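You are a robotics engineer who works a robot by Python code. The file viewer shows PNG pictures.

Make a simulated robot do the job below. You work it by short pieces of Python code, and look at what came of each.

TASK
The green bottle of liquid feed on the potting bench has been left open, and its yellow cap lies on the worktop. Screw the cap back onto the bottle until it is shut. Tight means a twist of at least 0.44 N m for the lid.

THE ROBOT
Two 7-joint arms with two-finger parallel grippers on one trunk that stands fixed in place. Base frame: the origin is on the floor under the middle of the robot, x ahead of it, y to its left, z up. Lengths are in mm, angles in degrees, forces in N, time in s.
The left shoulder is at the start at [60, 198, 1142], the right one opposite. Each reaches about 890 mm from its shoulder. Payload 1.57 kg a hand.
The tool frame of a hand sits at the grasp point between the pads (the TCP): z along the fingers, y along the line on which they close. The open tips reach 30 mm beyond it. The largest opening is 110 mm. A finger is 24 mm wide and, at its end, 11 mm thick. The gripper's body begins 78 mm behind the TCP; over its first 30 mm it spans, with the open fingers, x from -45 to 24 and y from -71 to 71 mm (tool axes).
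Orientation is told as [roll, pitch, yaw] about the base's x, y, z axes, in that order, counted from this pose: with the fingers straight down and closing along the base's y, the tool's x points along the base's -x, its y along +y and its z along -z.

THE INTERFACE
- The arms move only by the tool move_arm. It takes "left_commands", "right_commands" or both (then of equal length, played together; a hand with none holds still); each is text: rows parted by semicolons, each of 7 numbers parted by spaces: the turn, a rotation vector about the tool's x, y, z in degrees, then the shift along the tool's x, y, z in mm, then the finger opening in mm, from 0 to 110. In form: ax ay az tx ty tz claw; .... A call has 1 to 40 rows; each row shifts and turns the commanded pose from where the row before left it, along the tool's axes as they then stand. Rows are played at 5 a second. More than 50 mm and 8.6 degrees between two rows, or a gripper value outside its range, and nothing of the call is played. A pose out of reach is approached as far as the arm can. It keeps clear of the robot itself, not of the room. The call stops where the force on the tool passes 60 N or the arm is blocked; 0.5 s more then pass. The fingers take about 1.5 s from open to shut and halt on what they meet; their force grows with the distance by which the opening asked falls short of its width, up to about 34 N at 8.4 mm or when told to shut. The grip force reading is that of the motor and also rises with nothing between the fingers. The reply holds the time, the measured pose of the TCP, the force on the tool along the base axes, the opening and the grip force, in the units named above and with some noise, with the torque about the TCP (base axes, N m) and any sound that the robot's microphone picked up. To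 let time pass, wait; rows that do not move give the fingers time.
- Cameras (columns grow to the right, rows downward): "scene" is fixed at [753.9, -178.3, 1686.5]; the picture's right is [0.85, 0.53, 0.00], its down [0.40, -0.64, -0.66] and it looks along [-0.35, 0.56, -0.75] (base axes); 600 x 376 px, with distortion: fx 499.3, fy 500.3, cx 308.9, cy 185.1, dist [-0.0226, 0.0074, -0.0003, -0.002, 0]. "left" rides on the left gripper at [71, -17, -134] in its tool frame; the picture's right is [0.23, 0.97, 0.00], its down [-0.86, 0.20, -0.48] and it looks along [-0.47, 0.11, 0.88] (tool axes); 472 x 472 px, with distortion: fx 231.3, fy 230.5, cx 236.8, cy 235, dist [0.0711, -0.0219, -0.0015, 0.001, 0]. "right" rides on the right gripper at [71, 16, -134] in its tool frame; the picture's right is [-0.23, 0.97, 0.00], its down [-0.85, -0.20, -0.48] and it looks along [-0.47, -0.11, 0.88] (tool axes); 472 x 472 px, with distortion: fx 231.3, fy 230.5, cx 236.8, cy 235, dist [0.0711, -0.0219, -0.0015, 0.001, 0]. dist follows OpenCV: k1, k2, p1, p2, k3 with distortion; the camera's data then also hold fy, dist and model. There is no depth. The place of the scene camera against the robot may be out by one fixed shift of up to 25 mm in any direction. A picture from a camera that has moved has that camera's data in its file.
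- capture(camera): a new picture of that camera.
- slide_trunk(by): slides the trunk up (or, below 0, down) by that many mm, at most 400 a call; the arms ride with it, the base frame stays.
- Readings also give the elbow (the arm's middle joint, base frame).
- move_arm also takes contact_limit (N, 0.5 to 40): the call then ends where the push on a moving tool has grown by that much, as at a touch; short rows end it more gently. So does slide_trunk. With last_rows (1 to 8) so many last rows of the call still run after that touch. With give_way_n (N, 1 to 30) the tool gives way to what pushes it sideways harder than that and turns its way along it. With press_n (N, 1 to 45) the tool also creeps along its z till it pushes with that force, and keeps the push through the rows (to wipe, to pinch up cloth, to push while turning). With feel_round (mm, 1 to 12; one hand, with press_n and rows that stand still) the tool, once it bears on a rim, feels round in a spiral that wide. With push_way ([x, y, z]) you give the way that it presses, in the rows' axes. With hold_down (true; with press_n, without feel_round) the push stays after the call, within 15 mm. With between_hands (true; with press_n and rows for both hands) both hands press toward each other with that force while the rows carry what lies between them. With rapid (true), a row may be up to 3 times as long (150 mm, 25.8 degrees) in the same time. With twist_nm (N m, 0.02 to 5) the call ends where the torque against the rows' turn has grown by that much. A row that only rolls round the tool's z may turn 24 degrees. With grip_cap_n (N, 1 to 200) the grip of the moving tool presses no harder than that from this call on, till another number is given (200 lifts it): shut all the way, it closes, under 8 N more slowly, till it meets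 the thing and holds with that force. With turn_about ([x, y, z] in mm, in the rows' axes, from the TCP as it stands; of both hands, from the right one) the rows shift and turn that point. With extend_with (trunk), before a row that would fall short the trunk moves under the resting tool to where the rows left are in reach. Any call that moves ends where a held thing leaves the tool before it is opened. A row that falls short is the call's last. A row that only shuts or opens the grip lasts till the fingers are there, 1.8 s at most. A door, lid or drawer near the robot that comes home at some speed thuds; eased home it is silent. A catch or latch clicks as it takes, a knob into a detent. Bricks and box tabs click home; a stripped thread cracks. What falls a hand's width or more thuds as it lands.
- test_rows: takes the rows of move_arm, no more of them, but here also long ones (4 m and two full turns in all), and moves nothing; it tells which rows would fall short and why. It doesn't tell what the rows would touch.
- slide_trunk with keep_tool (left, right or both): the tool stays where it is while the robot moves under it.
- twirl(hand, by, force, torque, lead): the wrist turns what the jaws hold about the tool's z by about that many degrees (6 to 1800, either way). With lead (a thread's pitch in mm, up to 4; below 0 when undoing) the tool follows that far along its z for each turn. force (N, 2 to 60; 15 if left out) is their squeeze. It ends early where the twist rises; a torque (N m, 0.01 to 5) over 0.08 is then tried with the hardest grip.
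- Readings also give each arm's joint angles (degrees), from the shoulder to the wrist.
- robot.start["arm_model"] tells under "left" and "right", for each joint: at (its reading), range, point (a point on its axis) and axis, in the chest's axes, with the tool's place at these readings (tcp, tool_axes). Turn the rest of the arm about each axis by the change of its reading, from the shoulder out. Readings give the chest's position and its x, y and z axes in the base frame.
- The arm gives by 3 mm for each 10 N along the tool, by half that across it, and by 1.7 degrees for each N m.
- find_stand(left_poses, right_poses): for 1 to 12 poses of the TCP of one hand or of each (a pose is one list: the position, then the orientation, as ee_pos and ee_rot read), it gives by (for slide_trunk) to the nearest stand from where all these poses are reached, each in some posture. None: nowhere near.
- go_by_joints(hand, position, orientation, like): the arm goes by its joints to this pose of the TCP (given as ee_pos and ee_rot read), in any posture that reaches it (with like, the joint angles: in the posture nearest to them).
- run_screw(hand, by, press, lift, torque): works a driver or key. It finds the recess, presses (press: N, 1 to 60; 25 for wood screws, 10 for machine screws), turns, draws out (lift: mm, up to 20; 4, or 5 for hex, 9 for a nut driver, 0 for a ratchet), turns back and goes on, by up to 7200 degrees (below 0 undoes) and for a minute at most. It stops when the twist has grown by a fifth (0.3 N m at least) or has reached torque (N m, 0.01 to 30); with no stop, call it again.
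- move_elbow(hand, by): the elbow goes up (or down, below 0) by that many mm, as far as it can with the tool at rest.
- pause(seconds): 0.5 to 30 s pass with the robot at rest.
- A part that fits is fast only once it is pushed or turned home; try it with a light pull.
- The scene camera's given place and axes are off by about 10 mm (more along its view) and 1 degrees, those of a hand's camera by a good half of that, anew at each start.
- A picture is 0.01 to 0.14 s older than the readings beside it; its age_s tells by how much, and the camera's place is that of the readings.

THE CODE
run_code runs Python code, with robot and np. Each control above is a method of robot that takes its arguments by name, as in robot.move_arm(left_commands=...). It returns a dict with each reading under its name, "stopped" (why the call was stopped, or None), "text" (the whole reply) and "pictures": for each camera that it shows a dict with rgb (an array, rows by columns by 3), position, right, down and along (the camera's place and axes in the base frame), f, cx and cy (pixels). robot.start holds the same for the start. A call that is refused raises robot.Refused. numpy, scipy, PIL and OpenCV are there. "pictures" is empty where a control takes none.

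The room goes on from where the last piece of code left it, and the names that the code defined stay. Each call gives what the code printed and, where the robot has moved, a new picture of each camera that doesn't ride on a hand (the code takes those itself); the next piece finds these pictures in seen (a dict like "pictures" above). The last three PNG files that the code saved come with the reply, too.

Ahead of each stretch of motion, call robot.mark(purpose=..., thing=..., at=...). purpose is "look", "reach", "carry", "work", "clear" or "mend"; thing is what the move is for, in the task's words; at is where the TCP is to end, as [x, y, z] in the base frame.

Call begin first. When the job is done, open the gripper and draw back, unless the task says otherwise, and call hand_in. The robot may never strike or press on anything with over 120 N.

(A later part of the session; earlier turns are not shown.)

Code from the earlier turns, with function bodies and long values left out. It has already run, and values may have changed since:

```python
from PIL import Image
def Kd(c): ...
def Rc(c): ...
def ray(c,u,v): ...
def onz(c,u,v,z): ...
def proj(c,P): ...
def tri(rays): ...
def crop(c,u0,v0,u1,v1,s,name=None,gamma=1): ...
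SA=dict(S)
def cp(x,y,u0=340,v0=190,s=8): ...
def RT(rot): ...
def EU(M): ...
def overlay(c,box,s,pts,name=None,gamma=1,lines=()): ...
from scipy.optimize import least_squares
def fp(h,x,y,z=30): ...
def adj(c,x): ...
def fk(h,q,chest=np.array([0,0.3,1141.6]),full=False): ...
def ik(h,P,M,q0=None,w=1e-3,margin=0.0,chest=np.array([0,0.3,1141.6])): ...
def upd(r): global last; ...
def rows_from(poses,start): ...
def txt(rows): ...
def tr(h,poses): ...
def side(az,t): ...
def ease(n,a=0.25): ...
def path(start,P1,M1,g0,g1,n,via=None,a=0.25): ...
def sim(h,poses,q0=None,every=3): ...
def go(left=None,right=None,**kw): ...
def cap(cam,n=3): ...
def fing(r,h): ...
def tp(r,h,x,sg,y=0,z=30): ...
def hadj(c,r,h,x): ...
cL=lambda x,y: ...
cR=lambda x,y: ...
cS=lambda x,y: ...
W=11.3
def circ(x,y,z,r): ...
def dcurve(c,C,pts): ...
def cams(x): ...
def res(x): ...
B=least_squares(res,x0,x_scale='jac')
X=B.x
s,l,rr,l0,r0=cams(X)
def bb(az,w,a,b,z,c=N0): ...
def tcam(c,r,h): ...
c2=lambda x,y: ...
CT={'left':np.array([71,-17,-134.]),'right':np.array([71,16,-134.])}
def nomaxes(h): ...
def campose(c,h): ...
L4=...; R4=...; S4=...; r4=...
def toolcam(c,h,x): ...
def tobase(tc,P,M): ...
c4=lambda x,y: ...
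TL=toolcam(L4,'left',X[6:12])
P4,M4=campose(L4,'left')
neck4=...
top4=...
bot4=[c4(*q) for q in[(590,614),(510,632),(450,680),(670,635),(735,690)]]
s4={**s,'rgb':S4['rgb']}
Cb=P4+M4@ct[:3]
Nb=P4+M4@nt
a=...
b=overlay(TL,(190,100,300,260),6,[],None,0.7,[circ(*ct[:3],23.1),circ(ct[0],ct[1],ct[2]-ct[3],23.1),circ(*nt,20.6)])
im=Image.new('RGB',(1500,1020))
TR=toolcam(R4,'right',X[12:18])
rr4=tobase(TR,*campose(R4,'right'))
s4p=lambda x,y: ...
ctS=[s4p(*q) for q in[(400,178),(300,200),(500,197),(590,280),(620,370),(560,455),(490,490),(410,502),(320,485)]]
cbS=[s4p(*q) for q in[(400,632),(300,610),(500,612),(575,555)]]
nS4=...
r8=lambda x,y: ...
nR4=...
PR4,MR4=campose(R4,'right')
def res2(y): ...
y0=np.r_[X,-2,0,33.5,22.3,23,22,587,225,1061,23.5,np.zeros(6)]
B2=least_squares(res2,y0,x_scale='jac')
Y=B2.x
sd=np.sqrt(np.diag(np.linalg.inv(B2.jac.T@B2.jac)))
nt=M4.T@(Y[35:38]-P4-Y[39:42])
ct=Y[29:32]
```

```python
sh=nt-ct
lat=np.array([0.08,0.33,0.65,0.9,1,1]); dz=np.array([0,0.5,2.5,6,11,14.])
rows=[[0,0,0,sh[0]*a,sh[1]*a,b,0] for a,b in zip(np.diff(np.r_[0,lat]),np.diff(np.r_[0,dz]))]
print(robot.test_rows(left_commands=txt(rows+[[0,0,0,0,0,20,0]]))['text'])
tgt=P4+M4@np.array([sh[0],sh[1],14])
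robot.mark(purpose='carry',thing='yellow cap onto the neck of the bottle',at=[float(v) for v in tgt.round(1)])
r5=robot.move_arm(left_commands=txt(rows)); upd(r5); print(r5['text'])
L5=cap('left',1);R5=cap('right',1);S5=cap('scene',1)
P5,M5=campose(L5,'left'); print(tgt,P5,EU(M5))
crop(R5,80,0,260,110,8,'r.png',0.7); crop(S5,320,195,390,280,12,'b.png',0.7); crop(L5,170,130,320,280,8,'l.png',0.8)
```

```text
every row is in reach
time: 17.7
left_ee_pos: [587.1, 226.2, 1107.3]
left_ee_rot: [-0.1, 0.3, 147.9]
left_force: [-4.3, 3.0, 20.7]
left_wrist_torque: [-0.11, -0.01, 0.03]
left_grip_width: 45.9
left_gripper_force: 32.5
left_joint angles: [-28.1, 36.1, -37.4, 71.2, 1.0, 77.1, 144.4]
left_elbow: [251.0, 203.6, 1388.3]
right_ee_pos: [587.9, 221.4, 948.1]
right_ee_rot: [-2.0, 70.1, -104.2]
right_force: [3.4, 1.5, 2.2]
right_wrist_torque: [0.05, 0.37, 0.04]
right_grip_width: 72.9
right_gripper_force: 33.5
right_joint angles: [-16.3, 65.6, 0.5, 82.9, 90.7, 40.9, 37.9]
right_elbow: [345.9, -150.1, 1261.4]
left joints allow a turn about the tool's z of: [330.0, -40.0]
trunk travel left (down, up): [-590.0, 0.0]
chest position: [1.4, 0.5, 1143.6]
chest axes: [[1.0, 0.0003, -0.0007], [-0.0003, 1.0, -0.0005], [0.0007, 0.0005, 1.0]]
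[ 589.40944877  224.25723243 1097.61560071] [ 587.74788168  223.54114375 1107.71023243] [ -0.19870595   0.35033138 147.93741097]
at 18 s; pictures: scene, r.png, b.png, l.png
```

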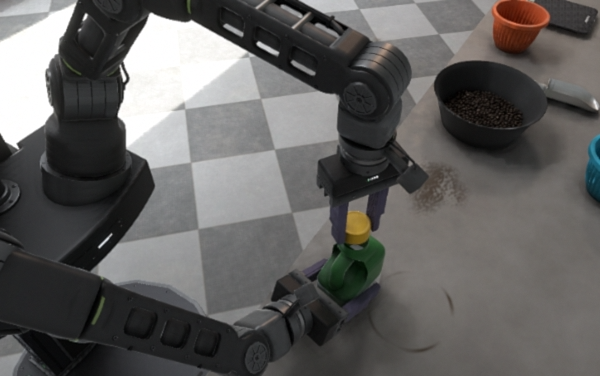

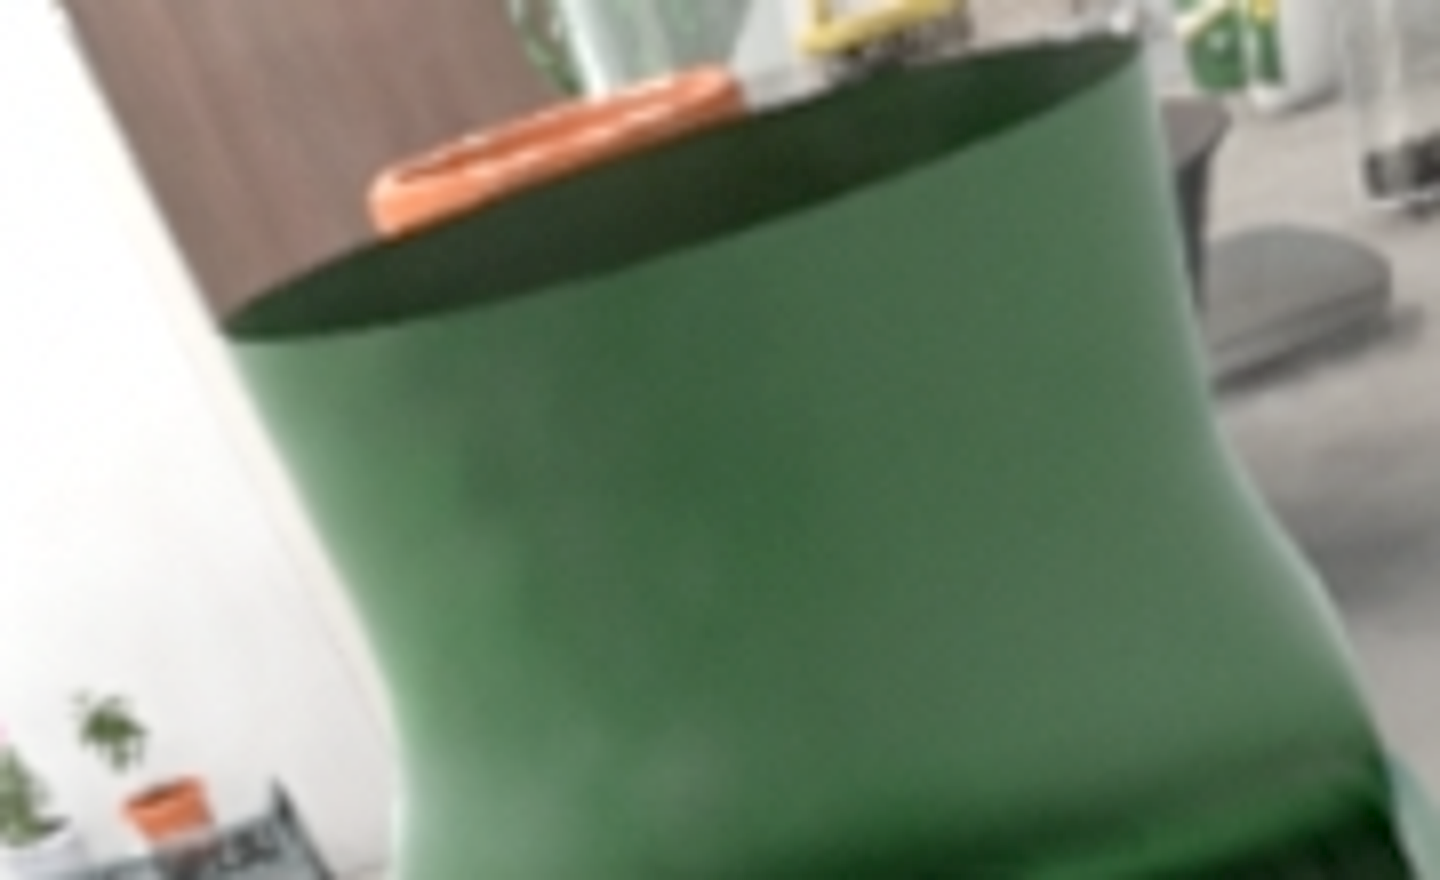

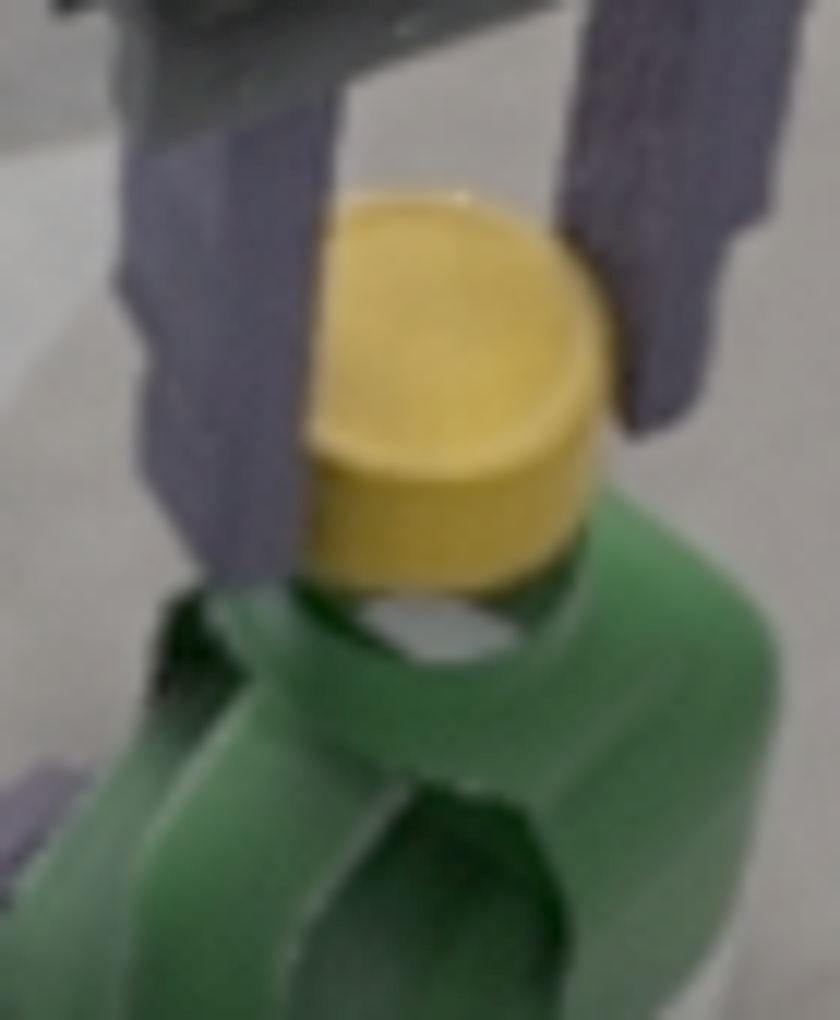

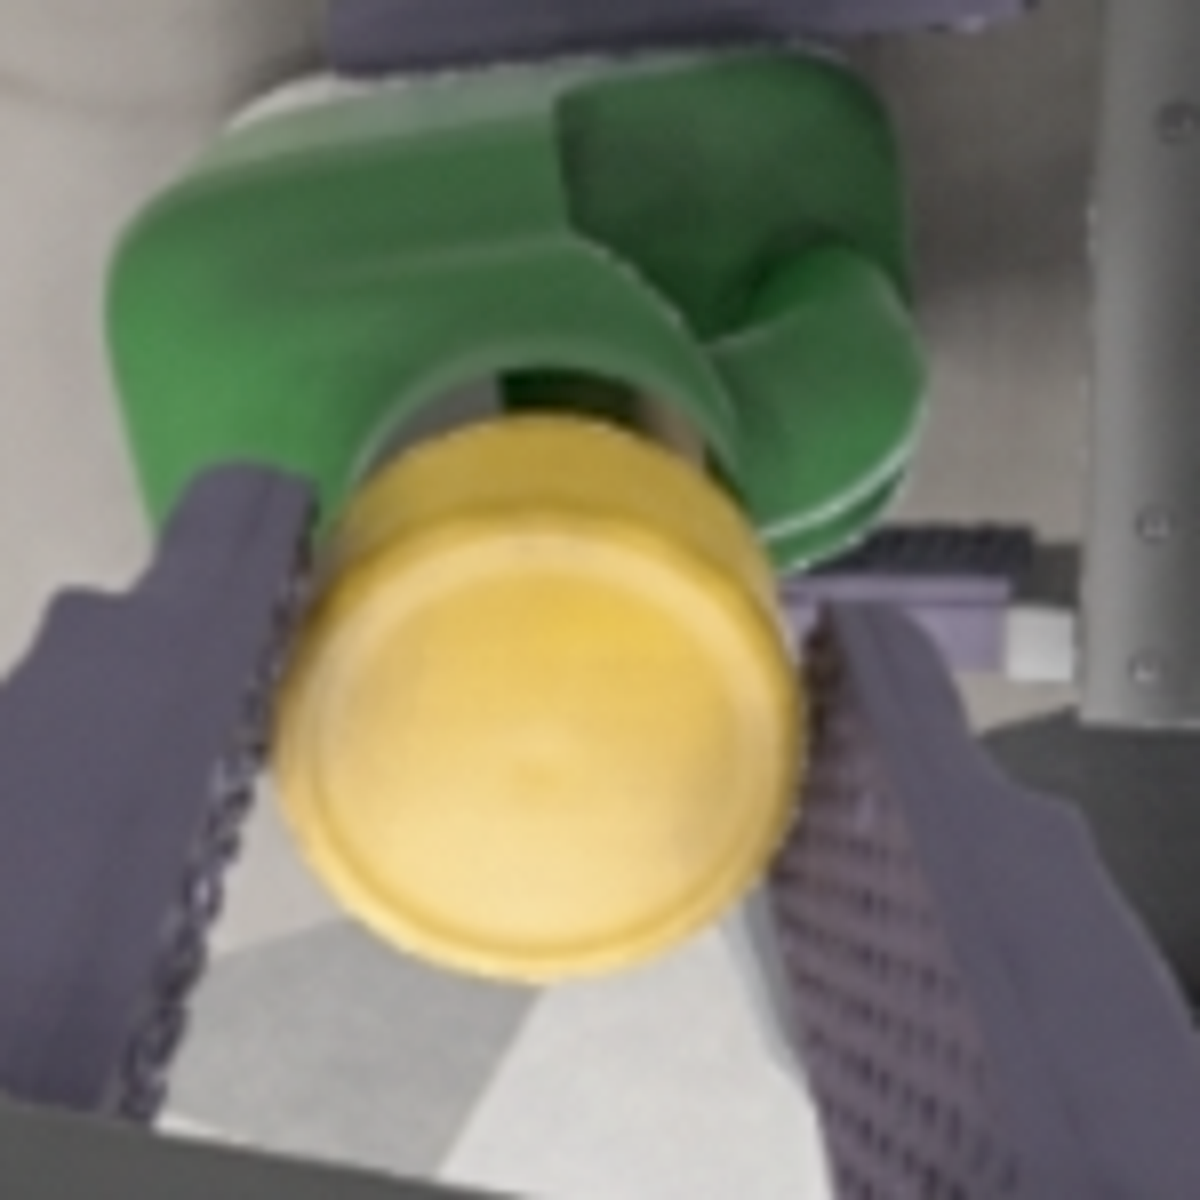

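```python
TL=toolcam(L4,'left',Y[6:12]); SC=adj(SA,Y[:6]); TR=toolcam(R4,'right',Y[12:18])
c5=lambda x,y:cp(x,y,170,130,8); s5p=lambda x,y:cp(x,y,320,195,12)
n5=[c5(*q) for q in[(545,358),(450,378),(365,460),(650,388),(725,455)]]
t5=[c5(*q) for q in[(540,983),(400,945),(305,845),(275,735),(320,610),(410,540),(540,510),(670,540),(770,620),(803,735),(770,850),(680,940)]]
b5=[c5(*q) for q in[(545,412),(440,435),(360,495),(650,440),(735,510)]]
o=least_squares(lambda x:np.r_[dcurve(TL,circ(x[0],x[1],x[2]-22.2,22.4),t5),dcurve(TL,circ(x[0],x[1],x[2],22.7),b5)],[0,0,33]); print('cap now',o.x.round(2),o.fun.round(1))
o=least_squares(lambda x:np.r_[dcurve(TL,circ(x[0],x[1],x[2]-22.2,22.4),top4),dcurve(TL,circ(x[0],x[1],x[2],22.7),bot4)],[0,0,33]); print('cap before',o.x.round(2))
for z in(45,46.4,48):
    o=least_squares(lambda x:dcurve(TL,circ(x[0],x[1],z,20.7),n5),[0,0]); print('neck',z,o.x.round(2),o.fun.round(1))
s5={**SC,'rgb':S5['rgb']}; PP=P5+Y[39:42]
a=overlay(s5,(320,195,390,280),12,[],None,0.7,[circ(*(PP+M5@ct),22.7),circ(*(PP+M5@(ct-[0,0,22.2])),22.4),circ(*Y[35:38],20.7)])
a.save('b.png')
print(campose(R5,'right')[0],EU(campose(R5,'right')[1]),PR4,EU(MR4))
```

```text
cap now [-1.09 -0.11 31.86] [-0.6 -0.2  0.4 -0.  -0.   0.4  0.5  0.5 -0.3  0.2  0.5  0.2 -0.8 -0.4
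  0.2 -0.4 -0.2]
cap before [-1.61  0.06 32.61]
neck 45 [ 2.75 -0.34] [-0.  -0.3  0.2  0.3 -0.2]
neck 46.4 [ 2.42 -0.24] [ 0.  -0.2  0.1  0.3 -0.2]
neck 48 [ 2.05 -0.14] [ 0.1 -0.2 -0.   0.3 -0.3]
[589.83180828 219.35873792 949.91207966] [  -2.17481459   69.95474233 -104.37448564] [589.07169017 219.78414573 949.09999414] [  -0.65664185   69.99048047 -102.96585565]
at 18 s; pictures: b.png
```

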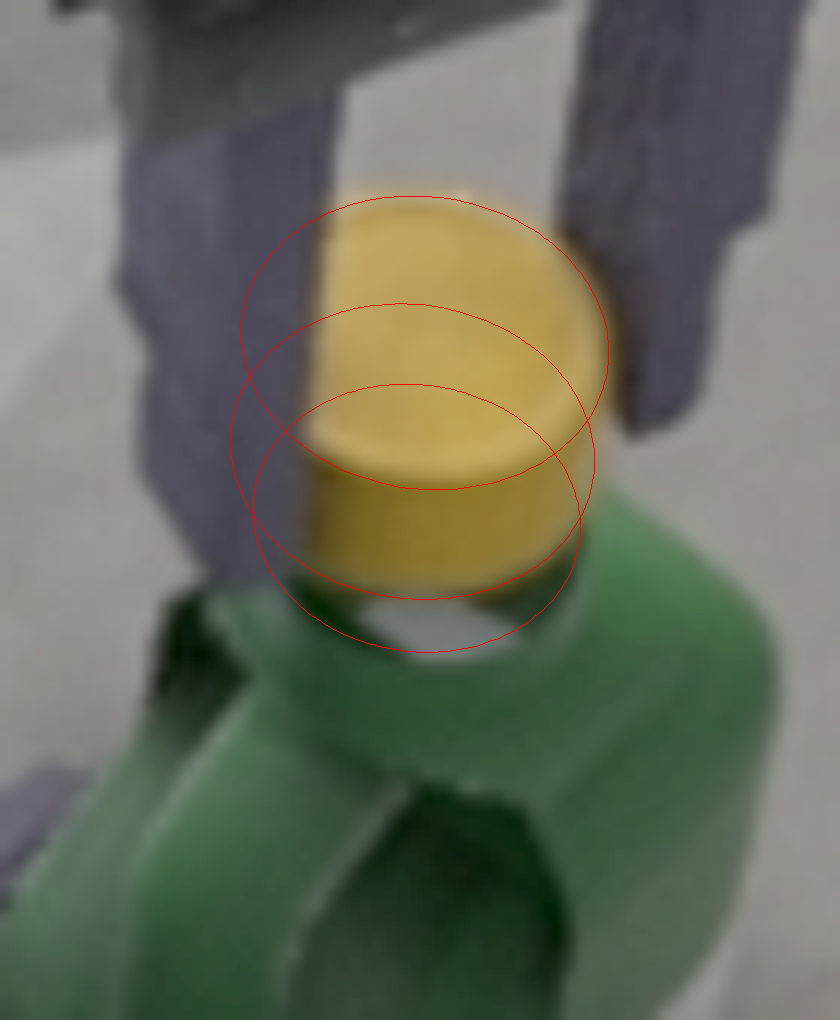

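```python
robot.mark(purpose='mend',thing='yellow cap: ease it off the rim and centre it',at=[589.4,224.3,1109.5])
r6=robot.move_arm(left_commands='0 0 0 0 0 -6 0; 0 0 0 0 0 -5.5 0; 0 0 0 0 0 0 0; 0 0 0 0 0 0 0'); upd(r6); print(r6['text'])
L6=cap('left',1);R6=cap('right',1);S6=cap('scene',1)
P6,M6=campose(L6,'left'); print(P6,EU(M6),campose(R6,'right')[0],EU(campose(R6,'right')[1]))
zn=P6[2]-1061.2
overlay({**TL,'rgb':L6['rgb']},(170,130,320,280),8,[],'l.png',0.8,[circ(-1.1,0,31.9,22.7),circ(-1.1,0,9.7,22.4),circ(-1.1,0,zn,20.7)])
```

```text
time: 18.6
left_ee_pos: [589.2, 225.3, 1108.0]
left_ee_rot: [0.0, -0.1, 147.8]
left_force: [-0.3, 0.0, -1.4]
left_mean force: [0.54, 0.32, 0.18]
left_wrist_torque: [-0.03, -0.01, -0.01]
left_grip_width: 45.9
left_gripper_force: 32.4
left_joint angles: [-28.2, 36.3, -37.4, 70.4, 0.9, 78.0, 144.4]
left_elbow: [251.6, 205.6, 1386.0]
right_ee_pos: [587.8, 221.4, 948.0]
right_ee_rot: [-0.8, 70.1, -103.0]
right_force: [0.4, 0.6, 2.8]
right_mean force: [-0.05, 0.55, 3.18]
right_wrist_torque: [-0.04, 0.13, 0.02]
right_grip_width: 72.9
right_gripper_force: 34.4
right_joint angles: [-16.4, 65.2, 0.7, 83.6, 91.2, 40.6, 36.9]
right_elbow: [343.3, -151.2, 1263.0]
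left joints allow a turn about the tool's z of: [330.0, -40.0]
trunk travel left (down, up): [-590.0, 0.0]
chest position: [2.7, -0.3, 1144.0]
chest axes: [[1.0, -0.0002, -0.0022], [0.0002, 1.0, -0.0006], [0.0022, 0.0006, 1.0]]
[ 589.62686155  223.49341884 1109.40924118] [-9.36636554e-02 -2.97249298e-02  1.47781704e+02] [589.70978695 219.98747649 948.39138169] [  -0.80101102   70.03347873 -103.10900511]
at 19 s; pictures: scene, l.png
```

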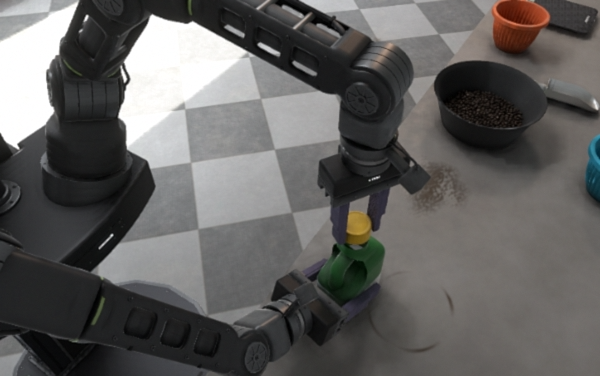

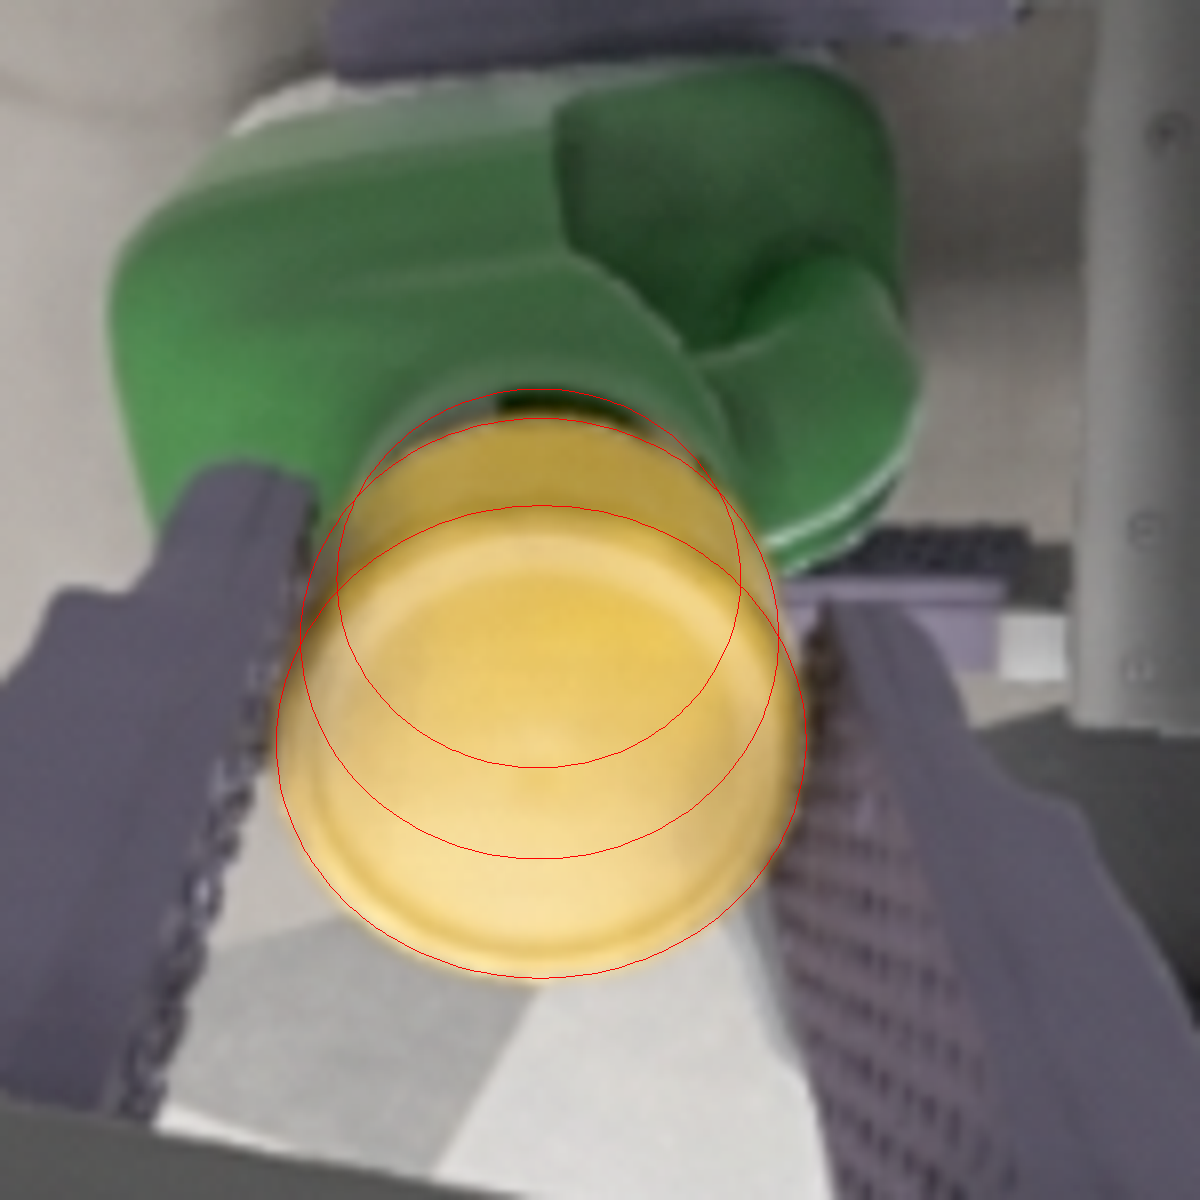

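```python
robot.mark(purpose='carry',thing='yellow cap onto the neck of the bottle',at=[589.8,223.8,1098])
r7=robot.move_arm(left_commands='0 0 0 0.5 0 1.5 0; '+'; '.join(['0 0 0 0 0 2 0']*8),contact_limit=5); upd(r7); print(r7['text'])
L7=cap('left',1);R7=cap('right',1);S7=cap('scene',1)
P7,M7=campose(L7,'left'); print(P7,EU(M7))
zn=P7[2]-1061.2
overlay({**TL,'rgb':L7['rgb']},(170,130,320,280),8,[],'l.png',0.8,[circ(-1.1,0,31.9,22.7),circ(-1.1,0,9.7,22.4),circ(-1.1,0,zn,20.7)])
crop(R7,80,0,260,110,8,'r.png',0.7)
```

```text
time: 20.8
left_ee_pos: [589.5, 224.3, 1092.5]
left_ee_rot: [0.0, -0.2, 148.3]
left_force: [-0.2, 0.2, 0.1]
left_wrist_torque: [0.02, 0.02, -0.02]
left_grip_width: 45.9
left_gripper_force: 32.8
left_joint angles: [-27.8, 37.1, -37.3, 72.0, 1.4, 75.7, 144.7]
left_elbow: [256.3, 204.5, 1383.3]
right_ee_pos: [587.7, 221.3, 948.0]
right_ee_rot: [-0.8, 70.1, -102.9]
right_force: [1.0, 0.3, 3.3]
right_wrist_torque: [0.05, 0.06, 0.02]
right_grip_width: 72.9
right_gripper_force: 34.5
right_joint angles: [-16.4, 65.2, 0.7, 83.6, 91.1, 40.6, 36.9]
right_elbow: [344.1, -151.8, 1262.7]
left joints allow a turn about the tool's z of: [330.0, -40.0]
trunk travel left (down, up): [-590.0, 0.0]
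chest position: [2.7, -0.3, 1144.1]
chest axes: [[1.0, 0.0, -0.0023], [0.0, 1.0, -0.0005], [0.0023, 0.0005, 1.0]]
[ 590.43419074  223.21124879 1092.17623055] [-1.53478482e-02 -6.51178775e-02  1.48336291e+02]
at 21 s; pictures: scene, l.png, r.png
```

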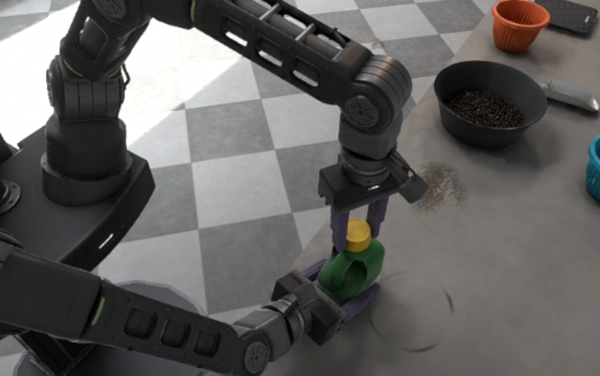

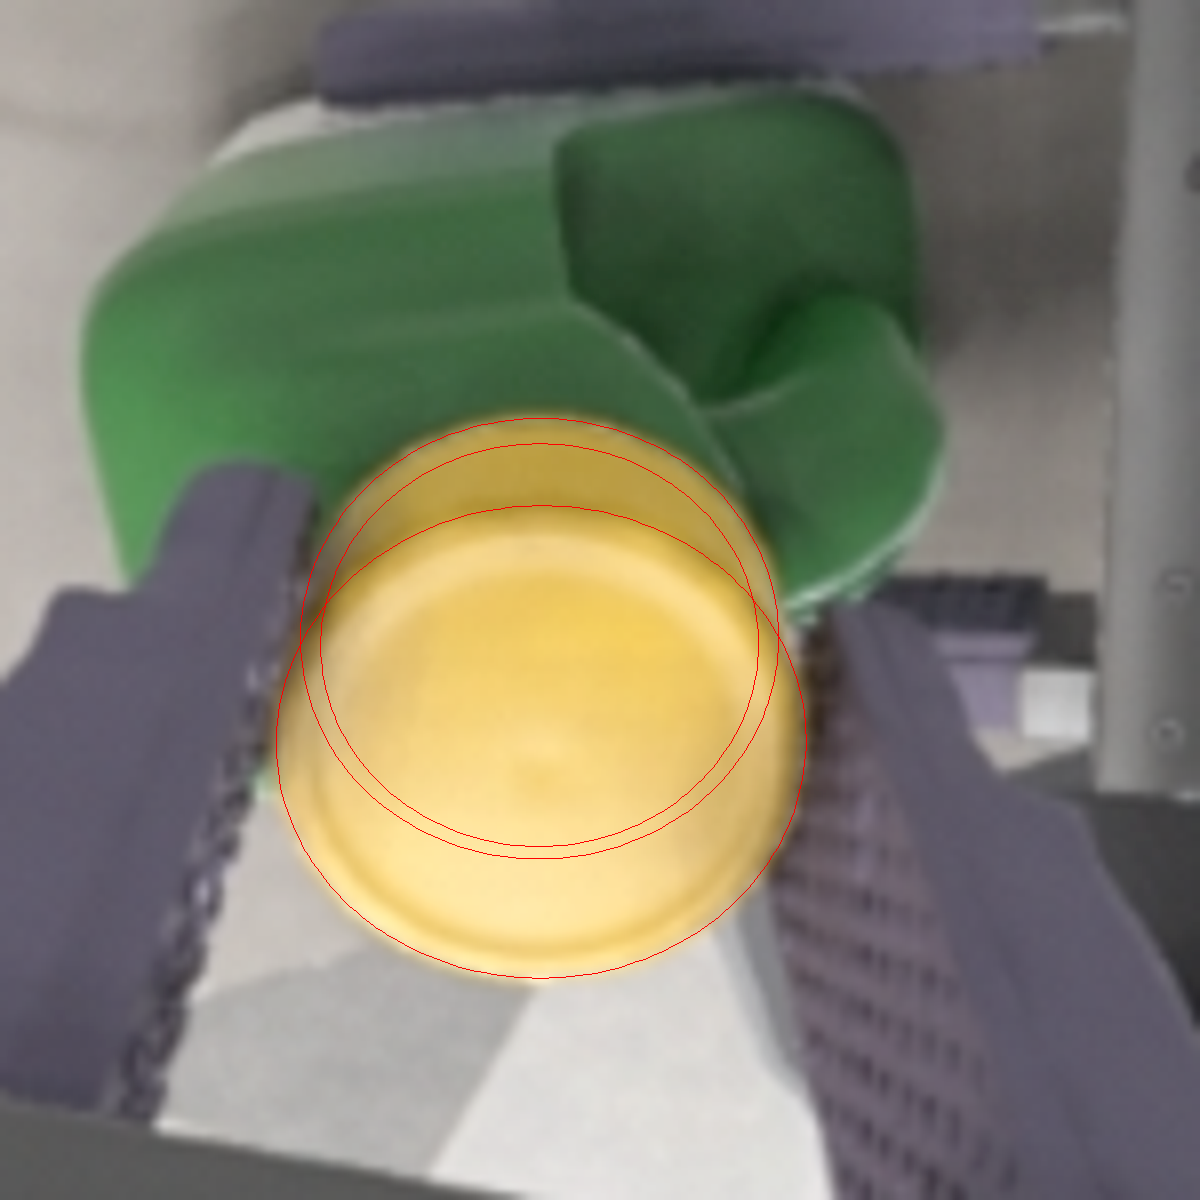

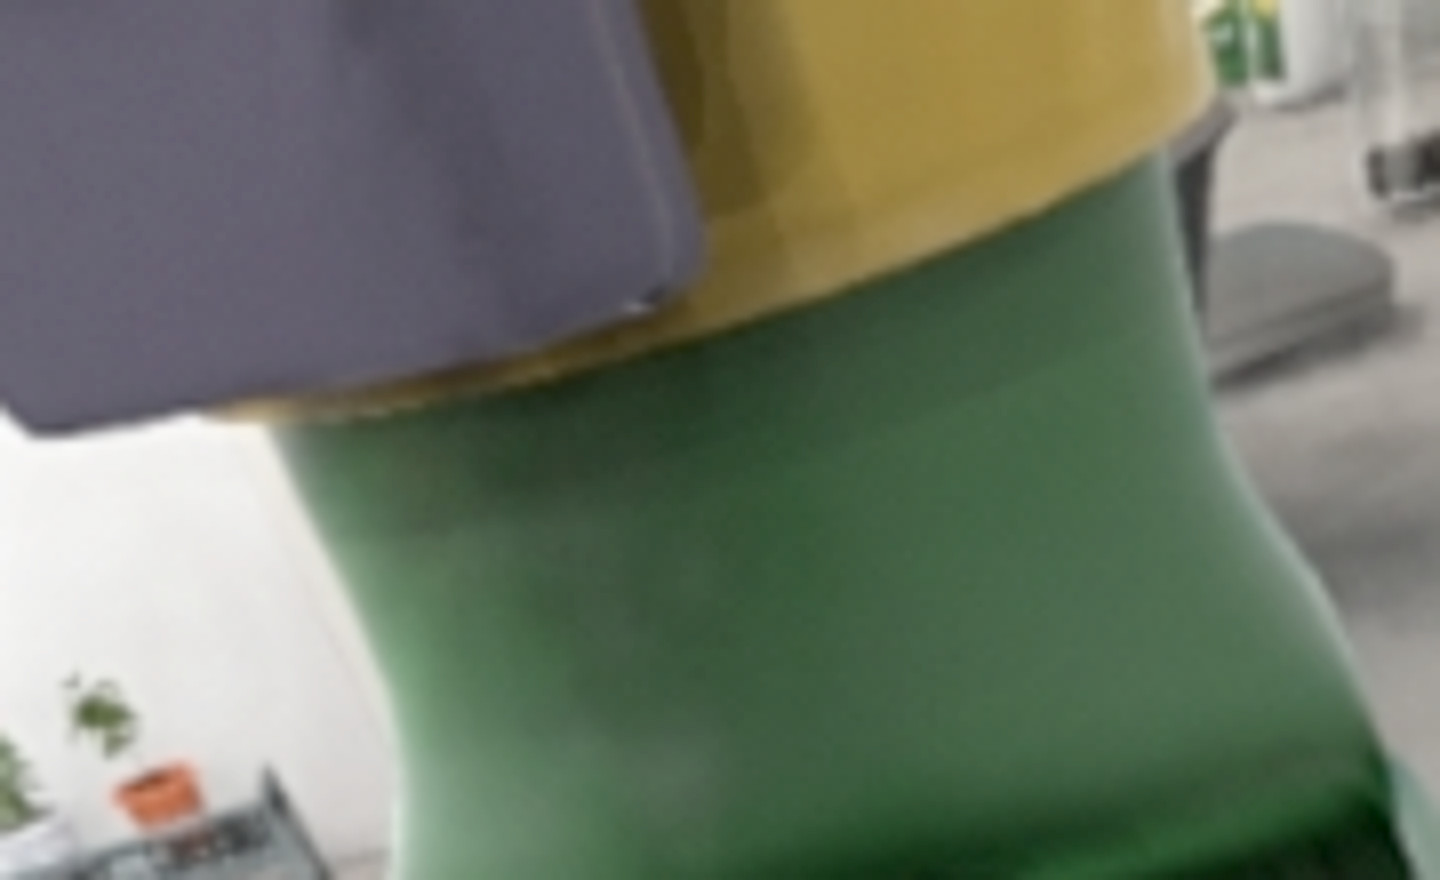

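```python
robot.mark(purpose='carry',thing='yellow cap onto the neck of the bottle',at=[590.2,223.5,1088])
r8_=robot.move_arm(left_commands='; '.join(['0 0 0 0 0 1.5 0']*8),contact_limit=4); upd(r8_); print(r8_['text'])
L8=cap('left',1);R8=cap('right',1)
P8,M8=campose(L8,'left'); print(P8,EU(M8))
crop(R8,80,0,260,110,8,'r.png',0.7)
```

```text
time: 21.7
left_ee_pos: [589.6, 224.4, 1091.8]
left_ee_rot: [0.1, -0.1, 148.3]
left_force: [0.6, 0.4, -2.9]
left_wrist_torque: [-0.02, -0.03, -0.01]
left_grip_width: 45.9
left_gripper_force: 32.7
left_joint angles: [-27.8, 37.0, -37.3, 72.2, 1.4, 75.5, 144.7]
left_elbow: [256.3, 204.5, 1383.3]
right_ee_pos: [587.8, 221.4, 948.0]
right_ee_rot: [-0.9, 69.9, -103.0]
right_force: [0.0, -0.4, -2.2]
right_wrist_torque: [0.04, 0.03, -0.03]
right_grip_width: 72.9
right_gripper_force: 34.2
right_joint angles: [-16.4, 65.0, 0.7, 83.7, 91.0, 40.5, 37.1]
right_elbow: [342.7, -151.7, 1262.8]
left joints allow a turn about the tool's z of: [330.0, -40.0]
trunk travel left (down, up): [-592.0, -2.0]
chest position: [3.2, -0.1, 1144.0]
chest axes: [[1.0, 0.0, -0.0027], [0.0, 1.0, -0.0007], [0.0027, 0.0007, 1.0]]
stopped in row 2 (left hand): the force on the tool changed by as much as was asked; the commanded pose now lies on the row's line, as far along as the tool got
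[ 591.24156044  223.23025183 1092.48753841] [1.02571133e-01 1.15707651e-01 1.48356371e+02]
at 22 s; pictures: scene, r.png
```

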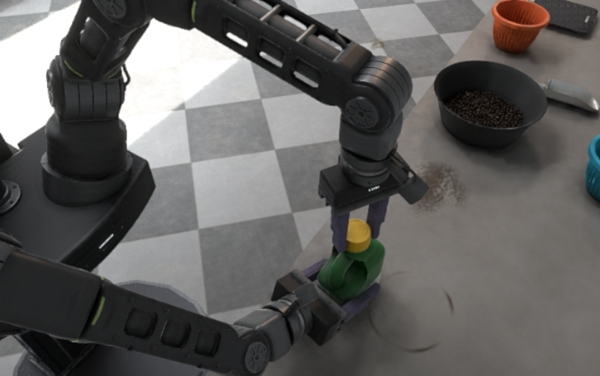

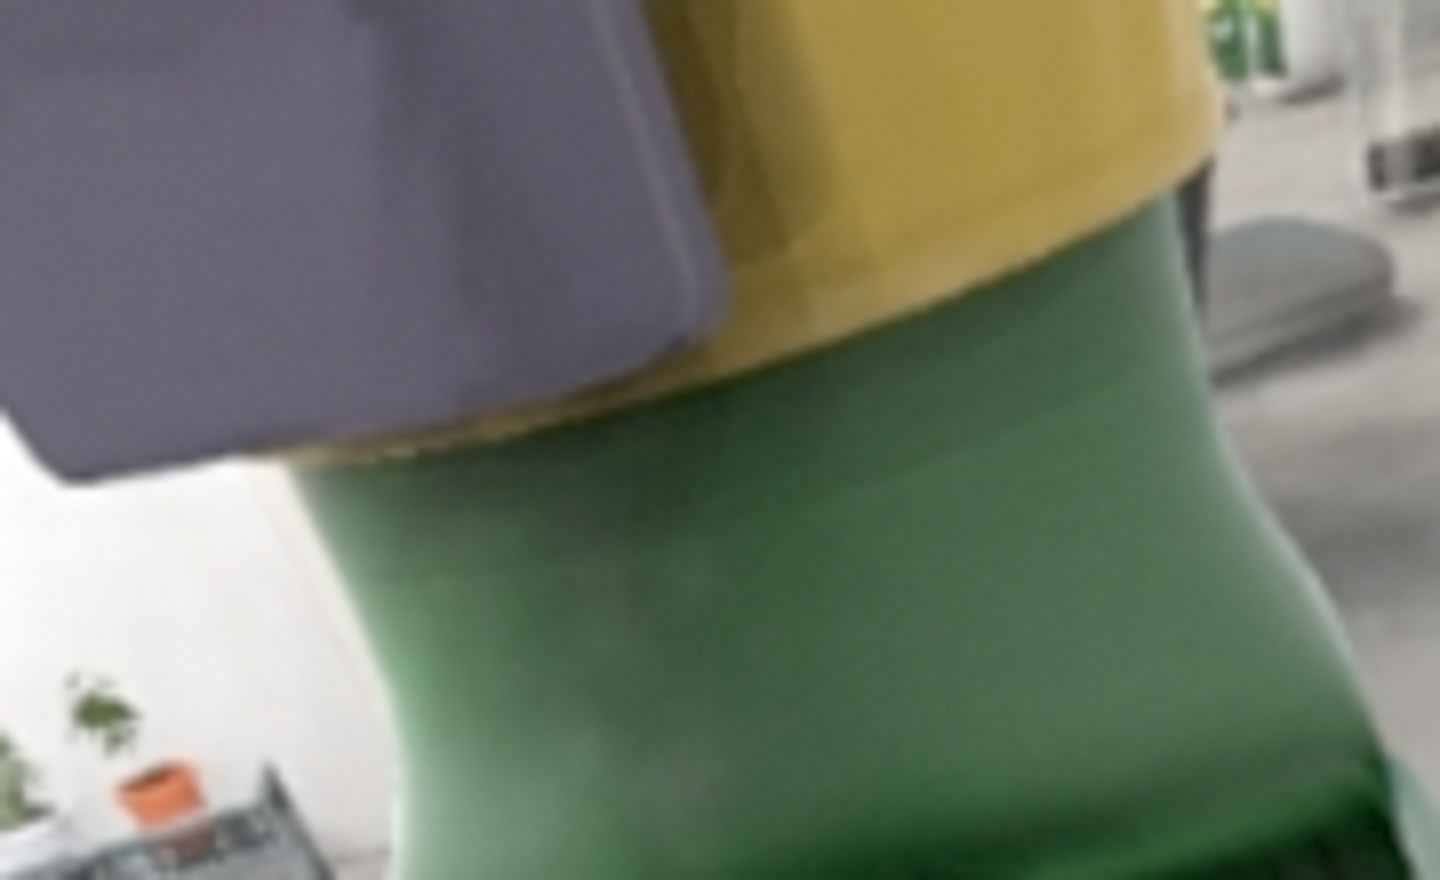

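```python
robot.mark(purpose='work',thing='screw the yellow cap on, clockwise',at=[590.2,223.5,1088])
steps=[4,8]+[12]*16+[10,8]+[6]*16
print(sum(steps),len(steps))
rows=[[0,0,a,0,0,0,0] for a in steps]
try:
    r9=robot.move_arm(left_commands=txt(rows),press_n=5,twist_nm=0.22,turn_about=[-1.1,0,0])
except robot.Refused as e:
    print('refused',e); r9=None
if r9:
    upd(r9); print(r9['text'])
    L9=cap('left',1);R9=cap('right',1)
    P9,M9=campose(L9,'left'); print(P9,EU(M9))
    crop(R9,80,0,260,110,8,'r.png',0.7); crop(L9,170,130,320,280,6,'l.png',0.8)
```

```text
318 36
time: 27.4
left_ee_pos: [590.5, 228.2, 1090.1]
left_ee_rot: [-0.3, 0.1, -101.9]
left_force: [-1.8, 0.0, 0.4]
left_wrist_torque: [0.01, 0.11, -0.34]
left_grip_width: 45.9
left_gripper_force: 33.0
left_joint angles: [1.2, 32.8, 8.5, 72.5, -25.2, 78.6, -89.8]
left_elbow: [256.1, 281.8, 1367.7]
right_ee_pos: [587.4, 221.4, 948.1]
right_ee_rot: [-1.5, 70.0, -103.4]
right_force: [2.6, 0.4, -4.9]
right_wrist_torque: [-0.02, 0.15, 0.32]
right_grip_width: 72.9
right_gripper_force: 34.1
right_joint angles: [-16.4, 65.1, 0.6, 83.5, 90.6, 40.9, 37.5]
right_elbow: [344.2, -154.1, 1261.7]
left joints allow a turn about the tool's z of: [80.0, -290.0]
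trunk travel left (down, up): [-592.0, -2.0]
chest position: [3.2, 0.1, 1144.0]
chest axes: [[1.0, 0.0, -0.0027], [0.0, 1.0, -0.0008], [0.0027, 0.0008, 1.0]]
stopped in row 26 (left hand): the torque grew by the amount asked; the commanded pose is now the measured one
[ 588.95329432  226.49571178 1088.98827947] [-3.67607232e-01  8.51820956e-02 -1.01774047e+02]
at 27 s; pictures: scene, r.png, l.png
```

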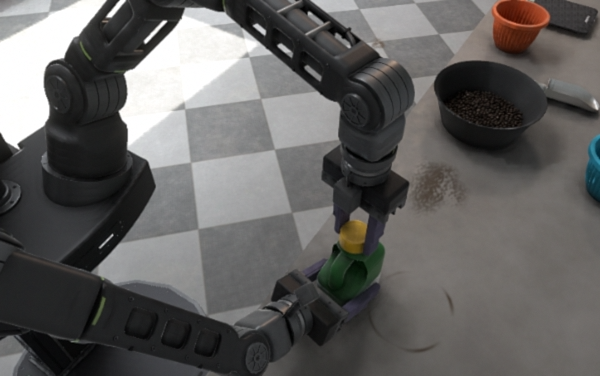

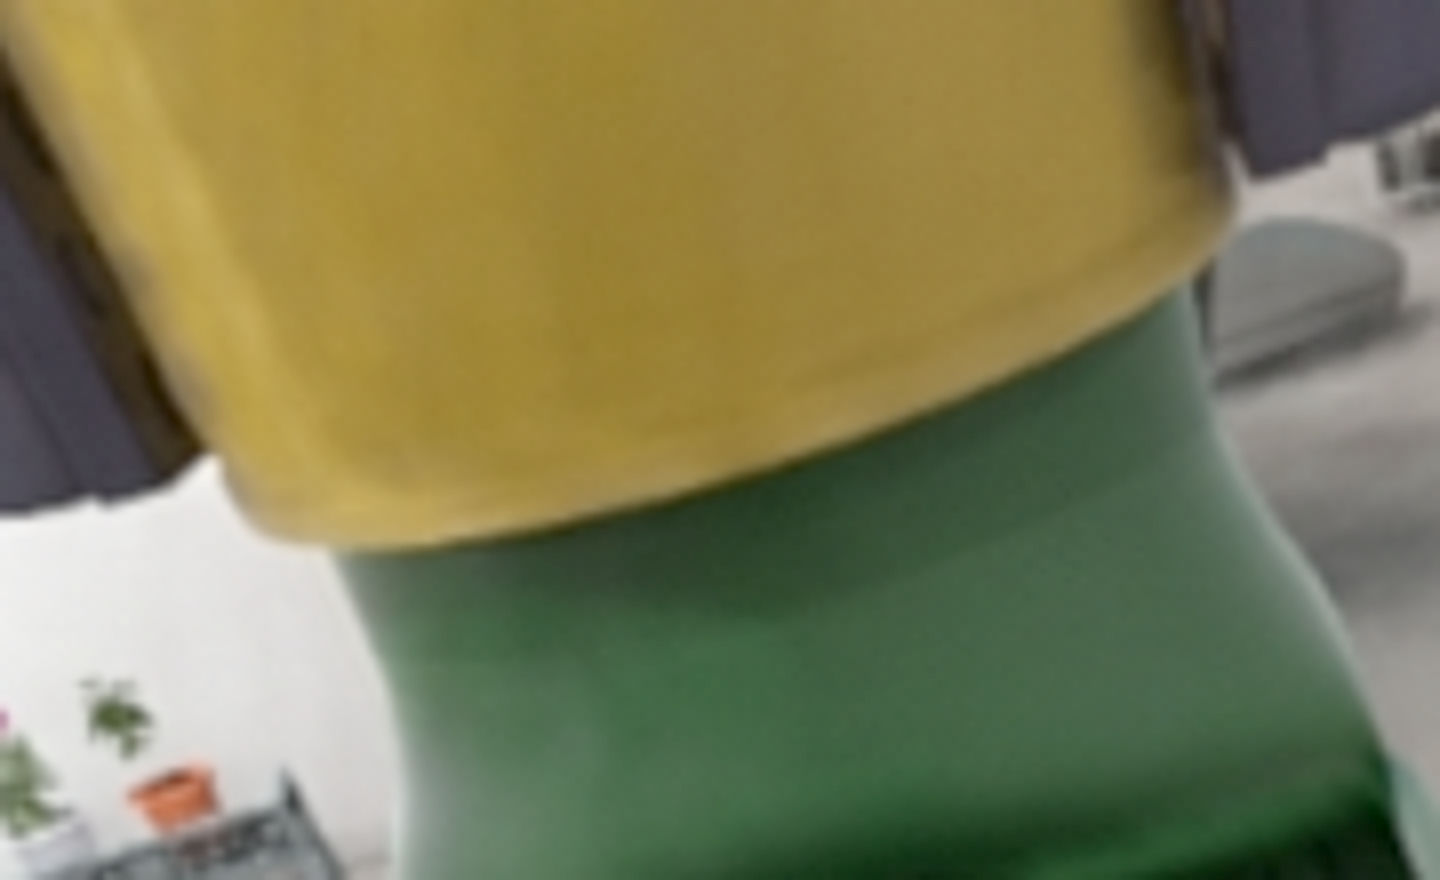

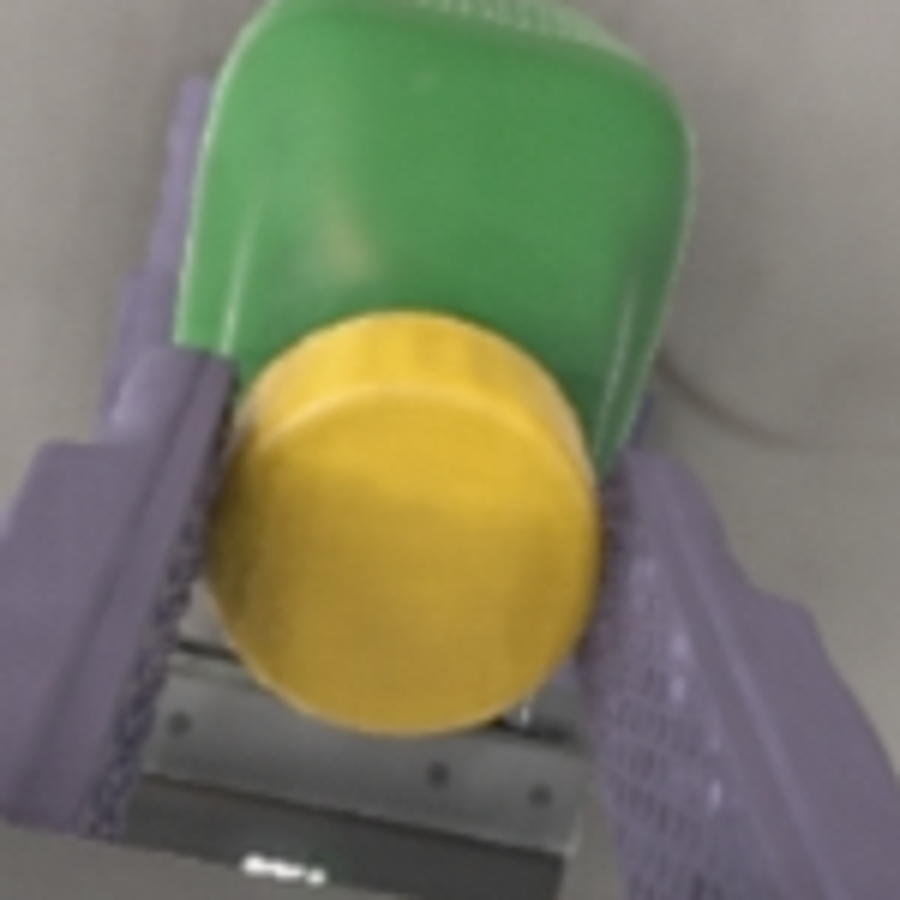

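```python
robot.mark(purpose='work',thing='tighten the yellow cap',at=[589,226.5,1089])
step=3.0; tot=0; hist=[]
for i in range(10):
    r10=robot.move_arm(left_commands=txt([[0,0,step/2,0,0,0,0]]*2)); upd(r10); tot+=step
    tl_,tr_=r10['left_wrist_torque'][2],r10['right_wrist_torque'][2]; T=(tl_-tr_)/2
    print(round(tot,1),r10['time'],r10['left_ee_rot'],tl_,tr_,r10['left_force'],r10['stopped'],[l_ for l_ in r10['text'].split('\n') if 'sound' in l_ or 'hear' in l_])
    hist.append((tot,T))
    if T>=0.57 or r10['stopped']: break
    step=float(np.clip((0.64-T)*6,1.0,3.0))
print(r10['text'])
R10=cap('right',1); crop(R10,80,0,260,110,8,'r.png',0.7)
```

```text
3.0 28.3 [-0.2, 0.2, -103.3] 0.37 -0.31 [-0.2, -0.4, -2.6] None []
4.8 29.0 [0.0, 0.2, -105.0] 0.44 -0.39 [1.4, -0.1, -3.7] None []
6.2 29.7 [-0.2, -0.1, -106.4] 0.46 -0.44 [0.2, -0.6, -4.0] None []
7.3 30.3 [-0.1, -0.1, -107.6] 0.48 -0.52 [0.7, -0.2, -3.6] None []
8.3 30.7 [-0.1, -0.2, -108.1] 0.5 -0.52 [-0.2, -0.9, -3.2] None []
9.3 31.5 [0.0, 0.1, -109.3] 0.53 -0.53 [0.3, -0.3, -4.2] None []
10.3 32.3 [0.0, 0.2, -110.2] 0.57 -0.56 [0.9, 0.0, -5.1] None []
11.3 32.9 [0.0, 0.0, -110.9] 0.6 -0.59 [0.2, -0.4, -4.2] None []
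time: 32.9
left_ee_pos: [590.2, 227.3, 1089.7]
left_ee_rot: [0.0, 0.0, -110.9]
left_force: [0.2, -0.4, -4.2]
left_wrist_torque: [-0.08, -0.05, 0.6]
left_grip_width: 45.9
left_gripper_force: 32.8
left_joint angles: [2.2, 32.6, 10.1, 72.8, -26.0, 78.4, -98.6]
left_elbow: [254.3, 282.0, 1371.3]
right_ee_pos: [588.0, 220.7, 948.9]
right_ee_rot: [-0.7, 70.0, -104.2]
right_force: [-0.2, 0.3, 0.1]
right_wrist_torque: [-0.02, -0.03, -0.59]
right_grip_width: 72.9
right_gripper_force: 34.4
right_joint angles: [-16.1, 64.5, 1.4, 85.0, 93.4, 39.3, 34.9]
right_elbow: [344.6, -153.1, 1265.6]
left joints allow a turn about the tool's z of: [70.0, -300.0]
trunk travel left (down, up): [-592.0, -2.0]
chest position: [3.2, 0.1, 1144.1]
chest axes: [[1.0, 0.0, -0.0027], [0.0, 1.0, -0.0008], [0.0027, 0.0008, 1.0]]
at 33 s; pictures: scene, r.png
```

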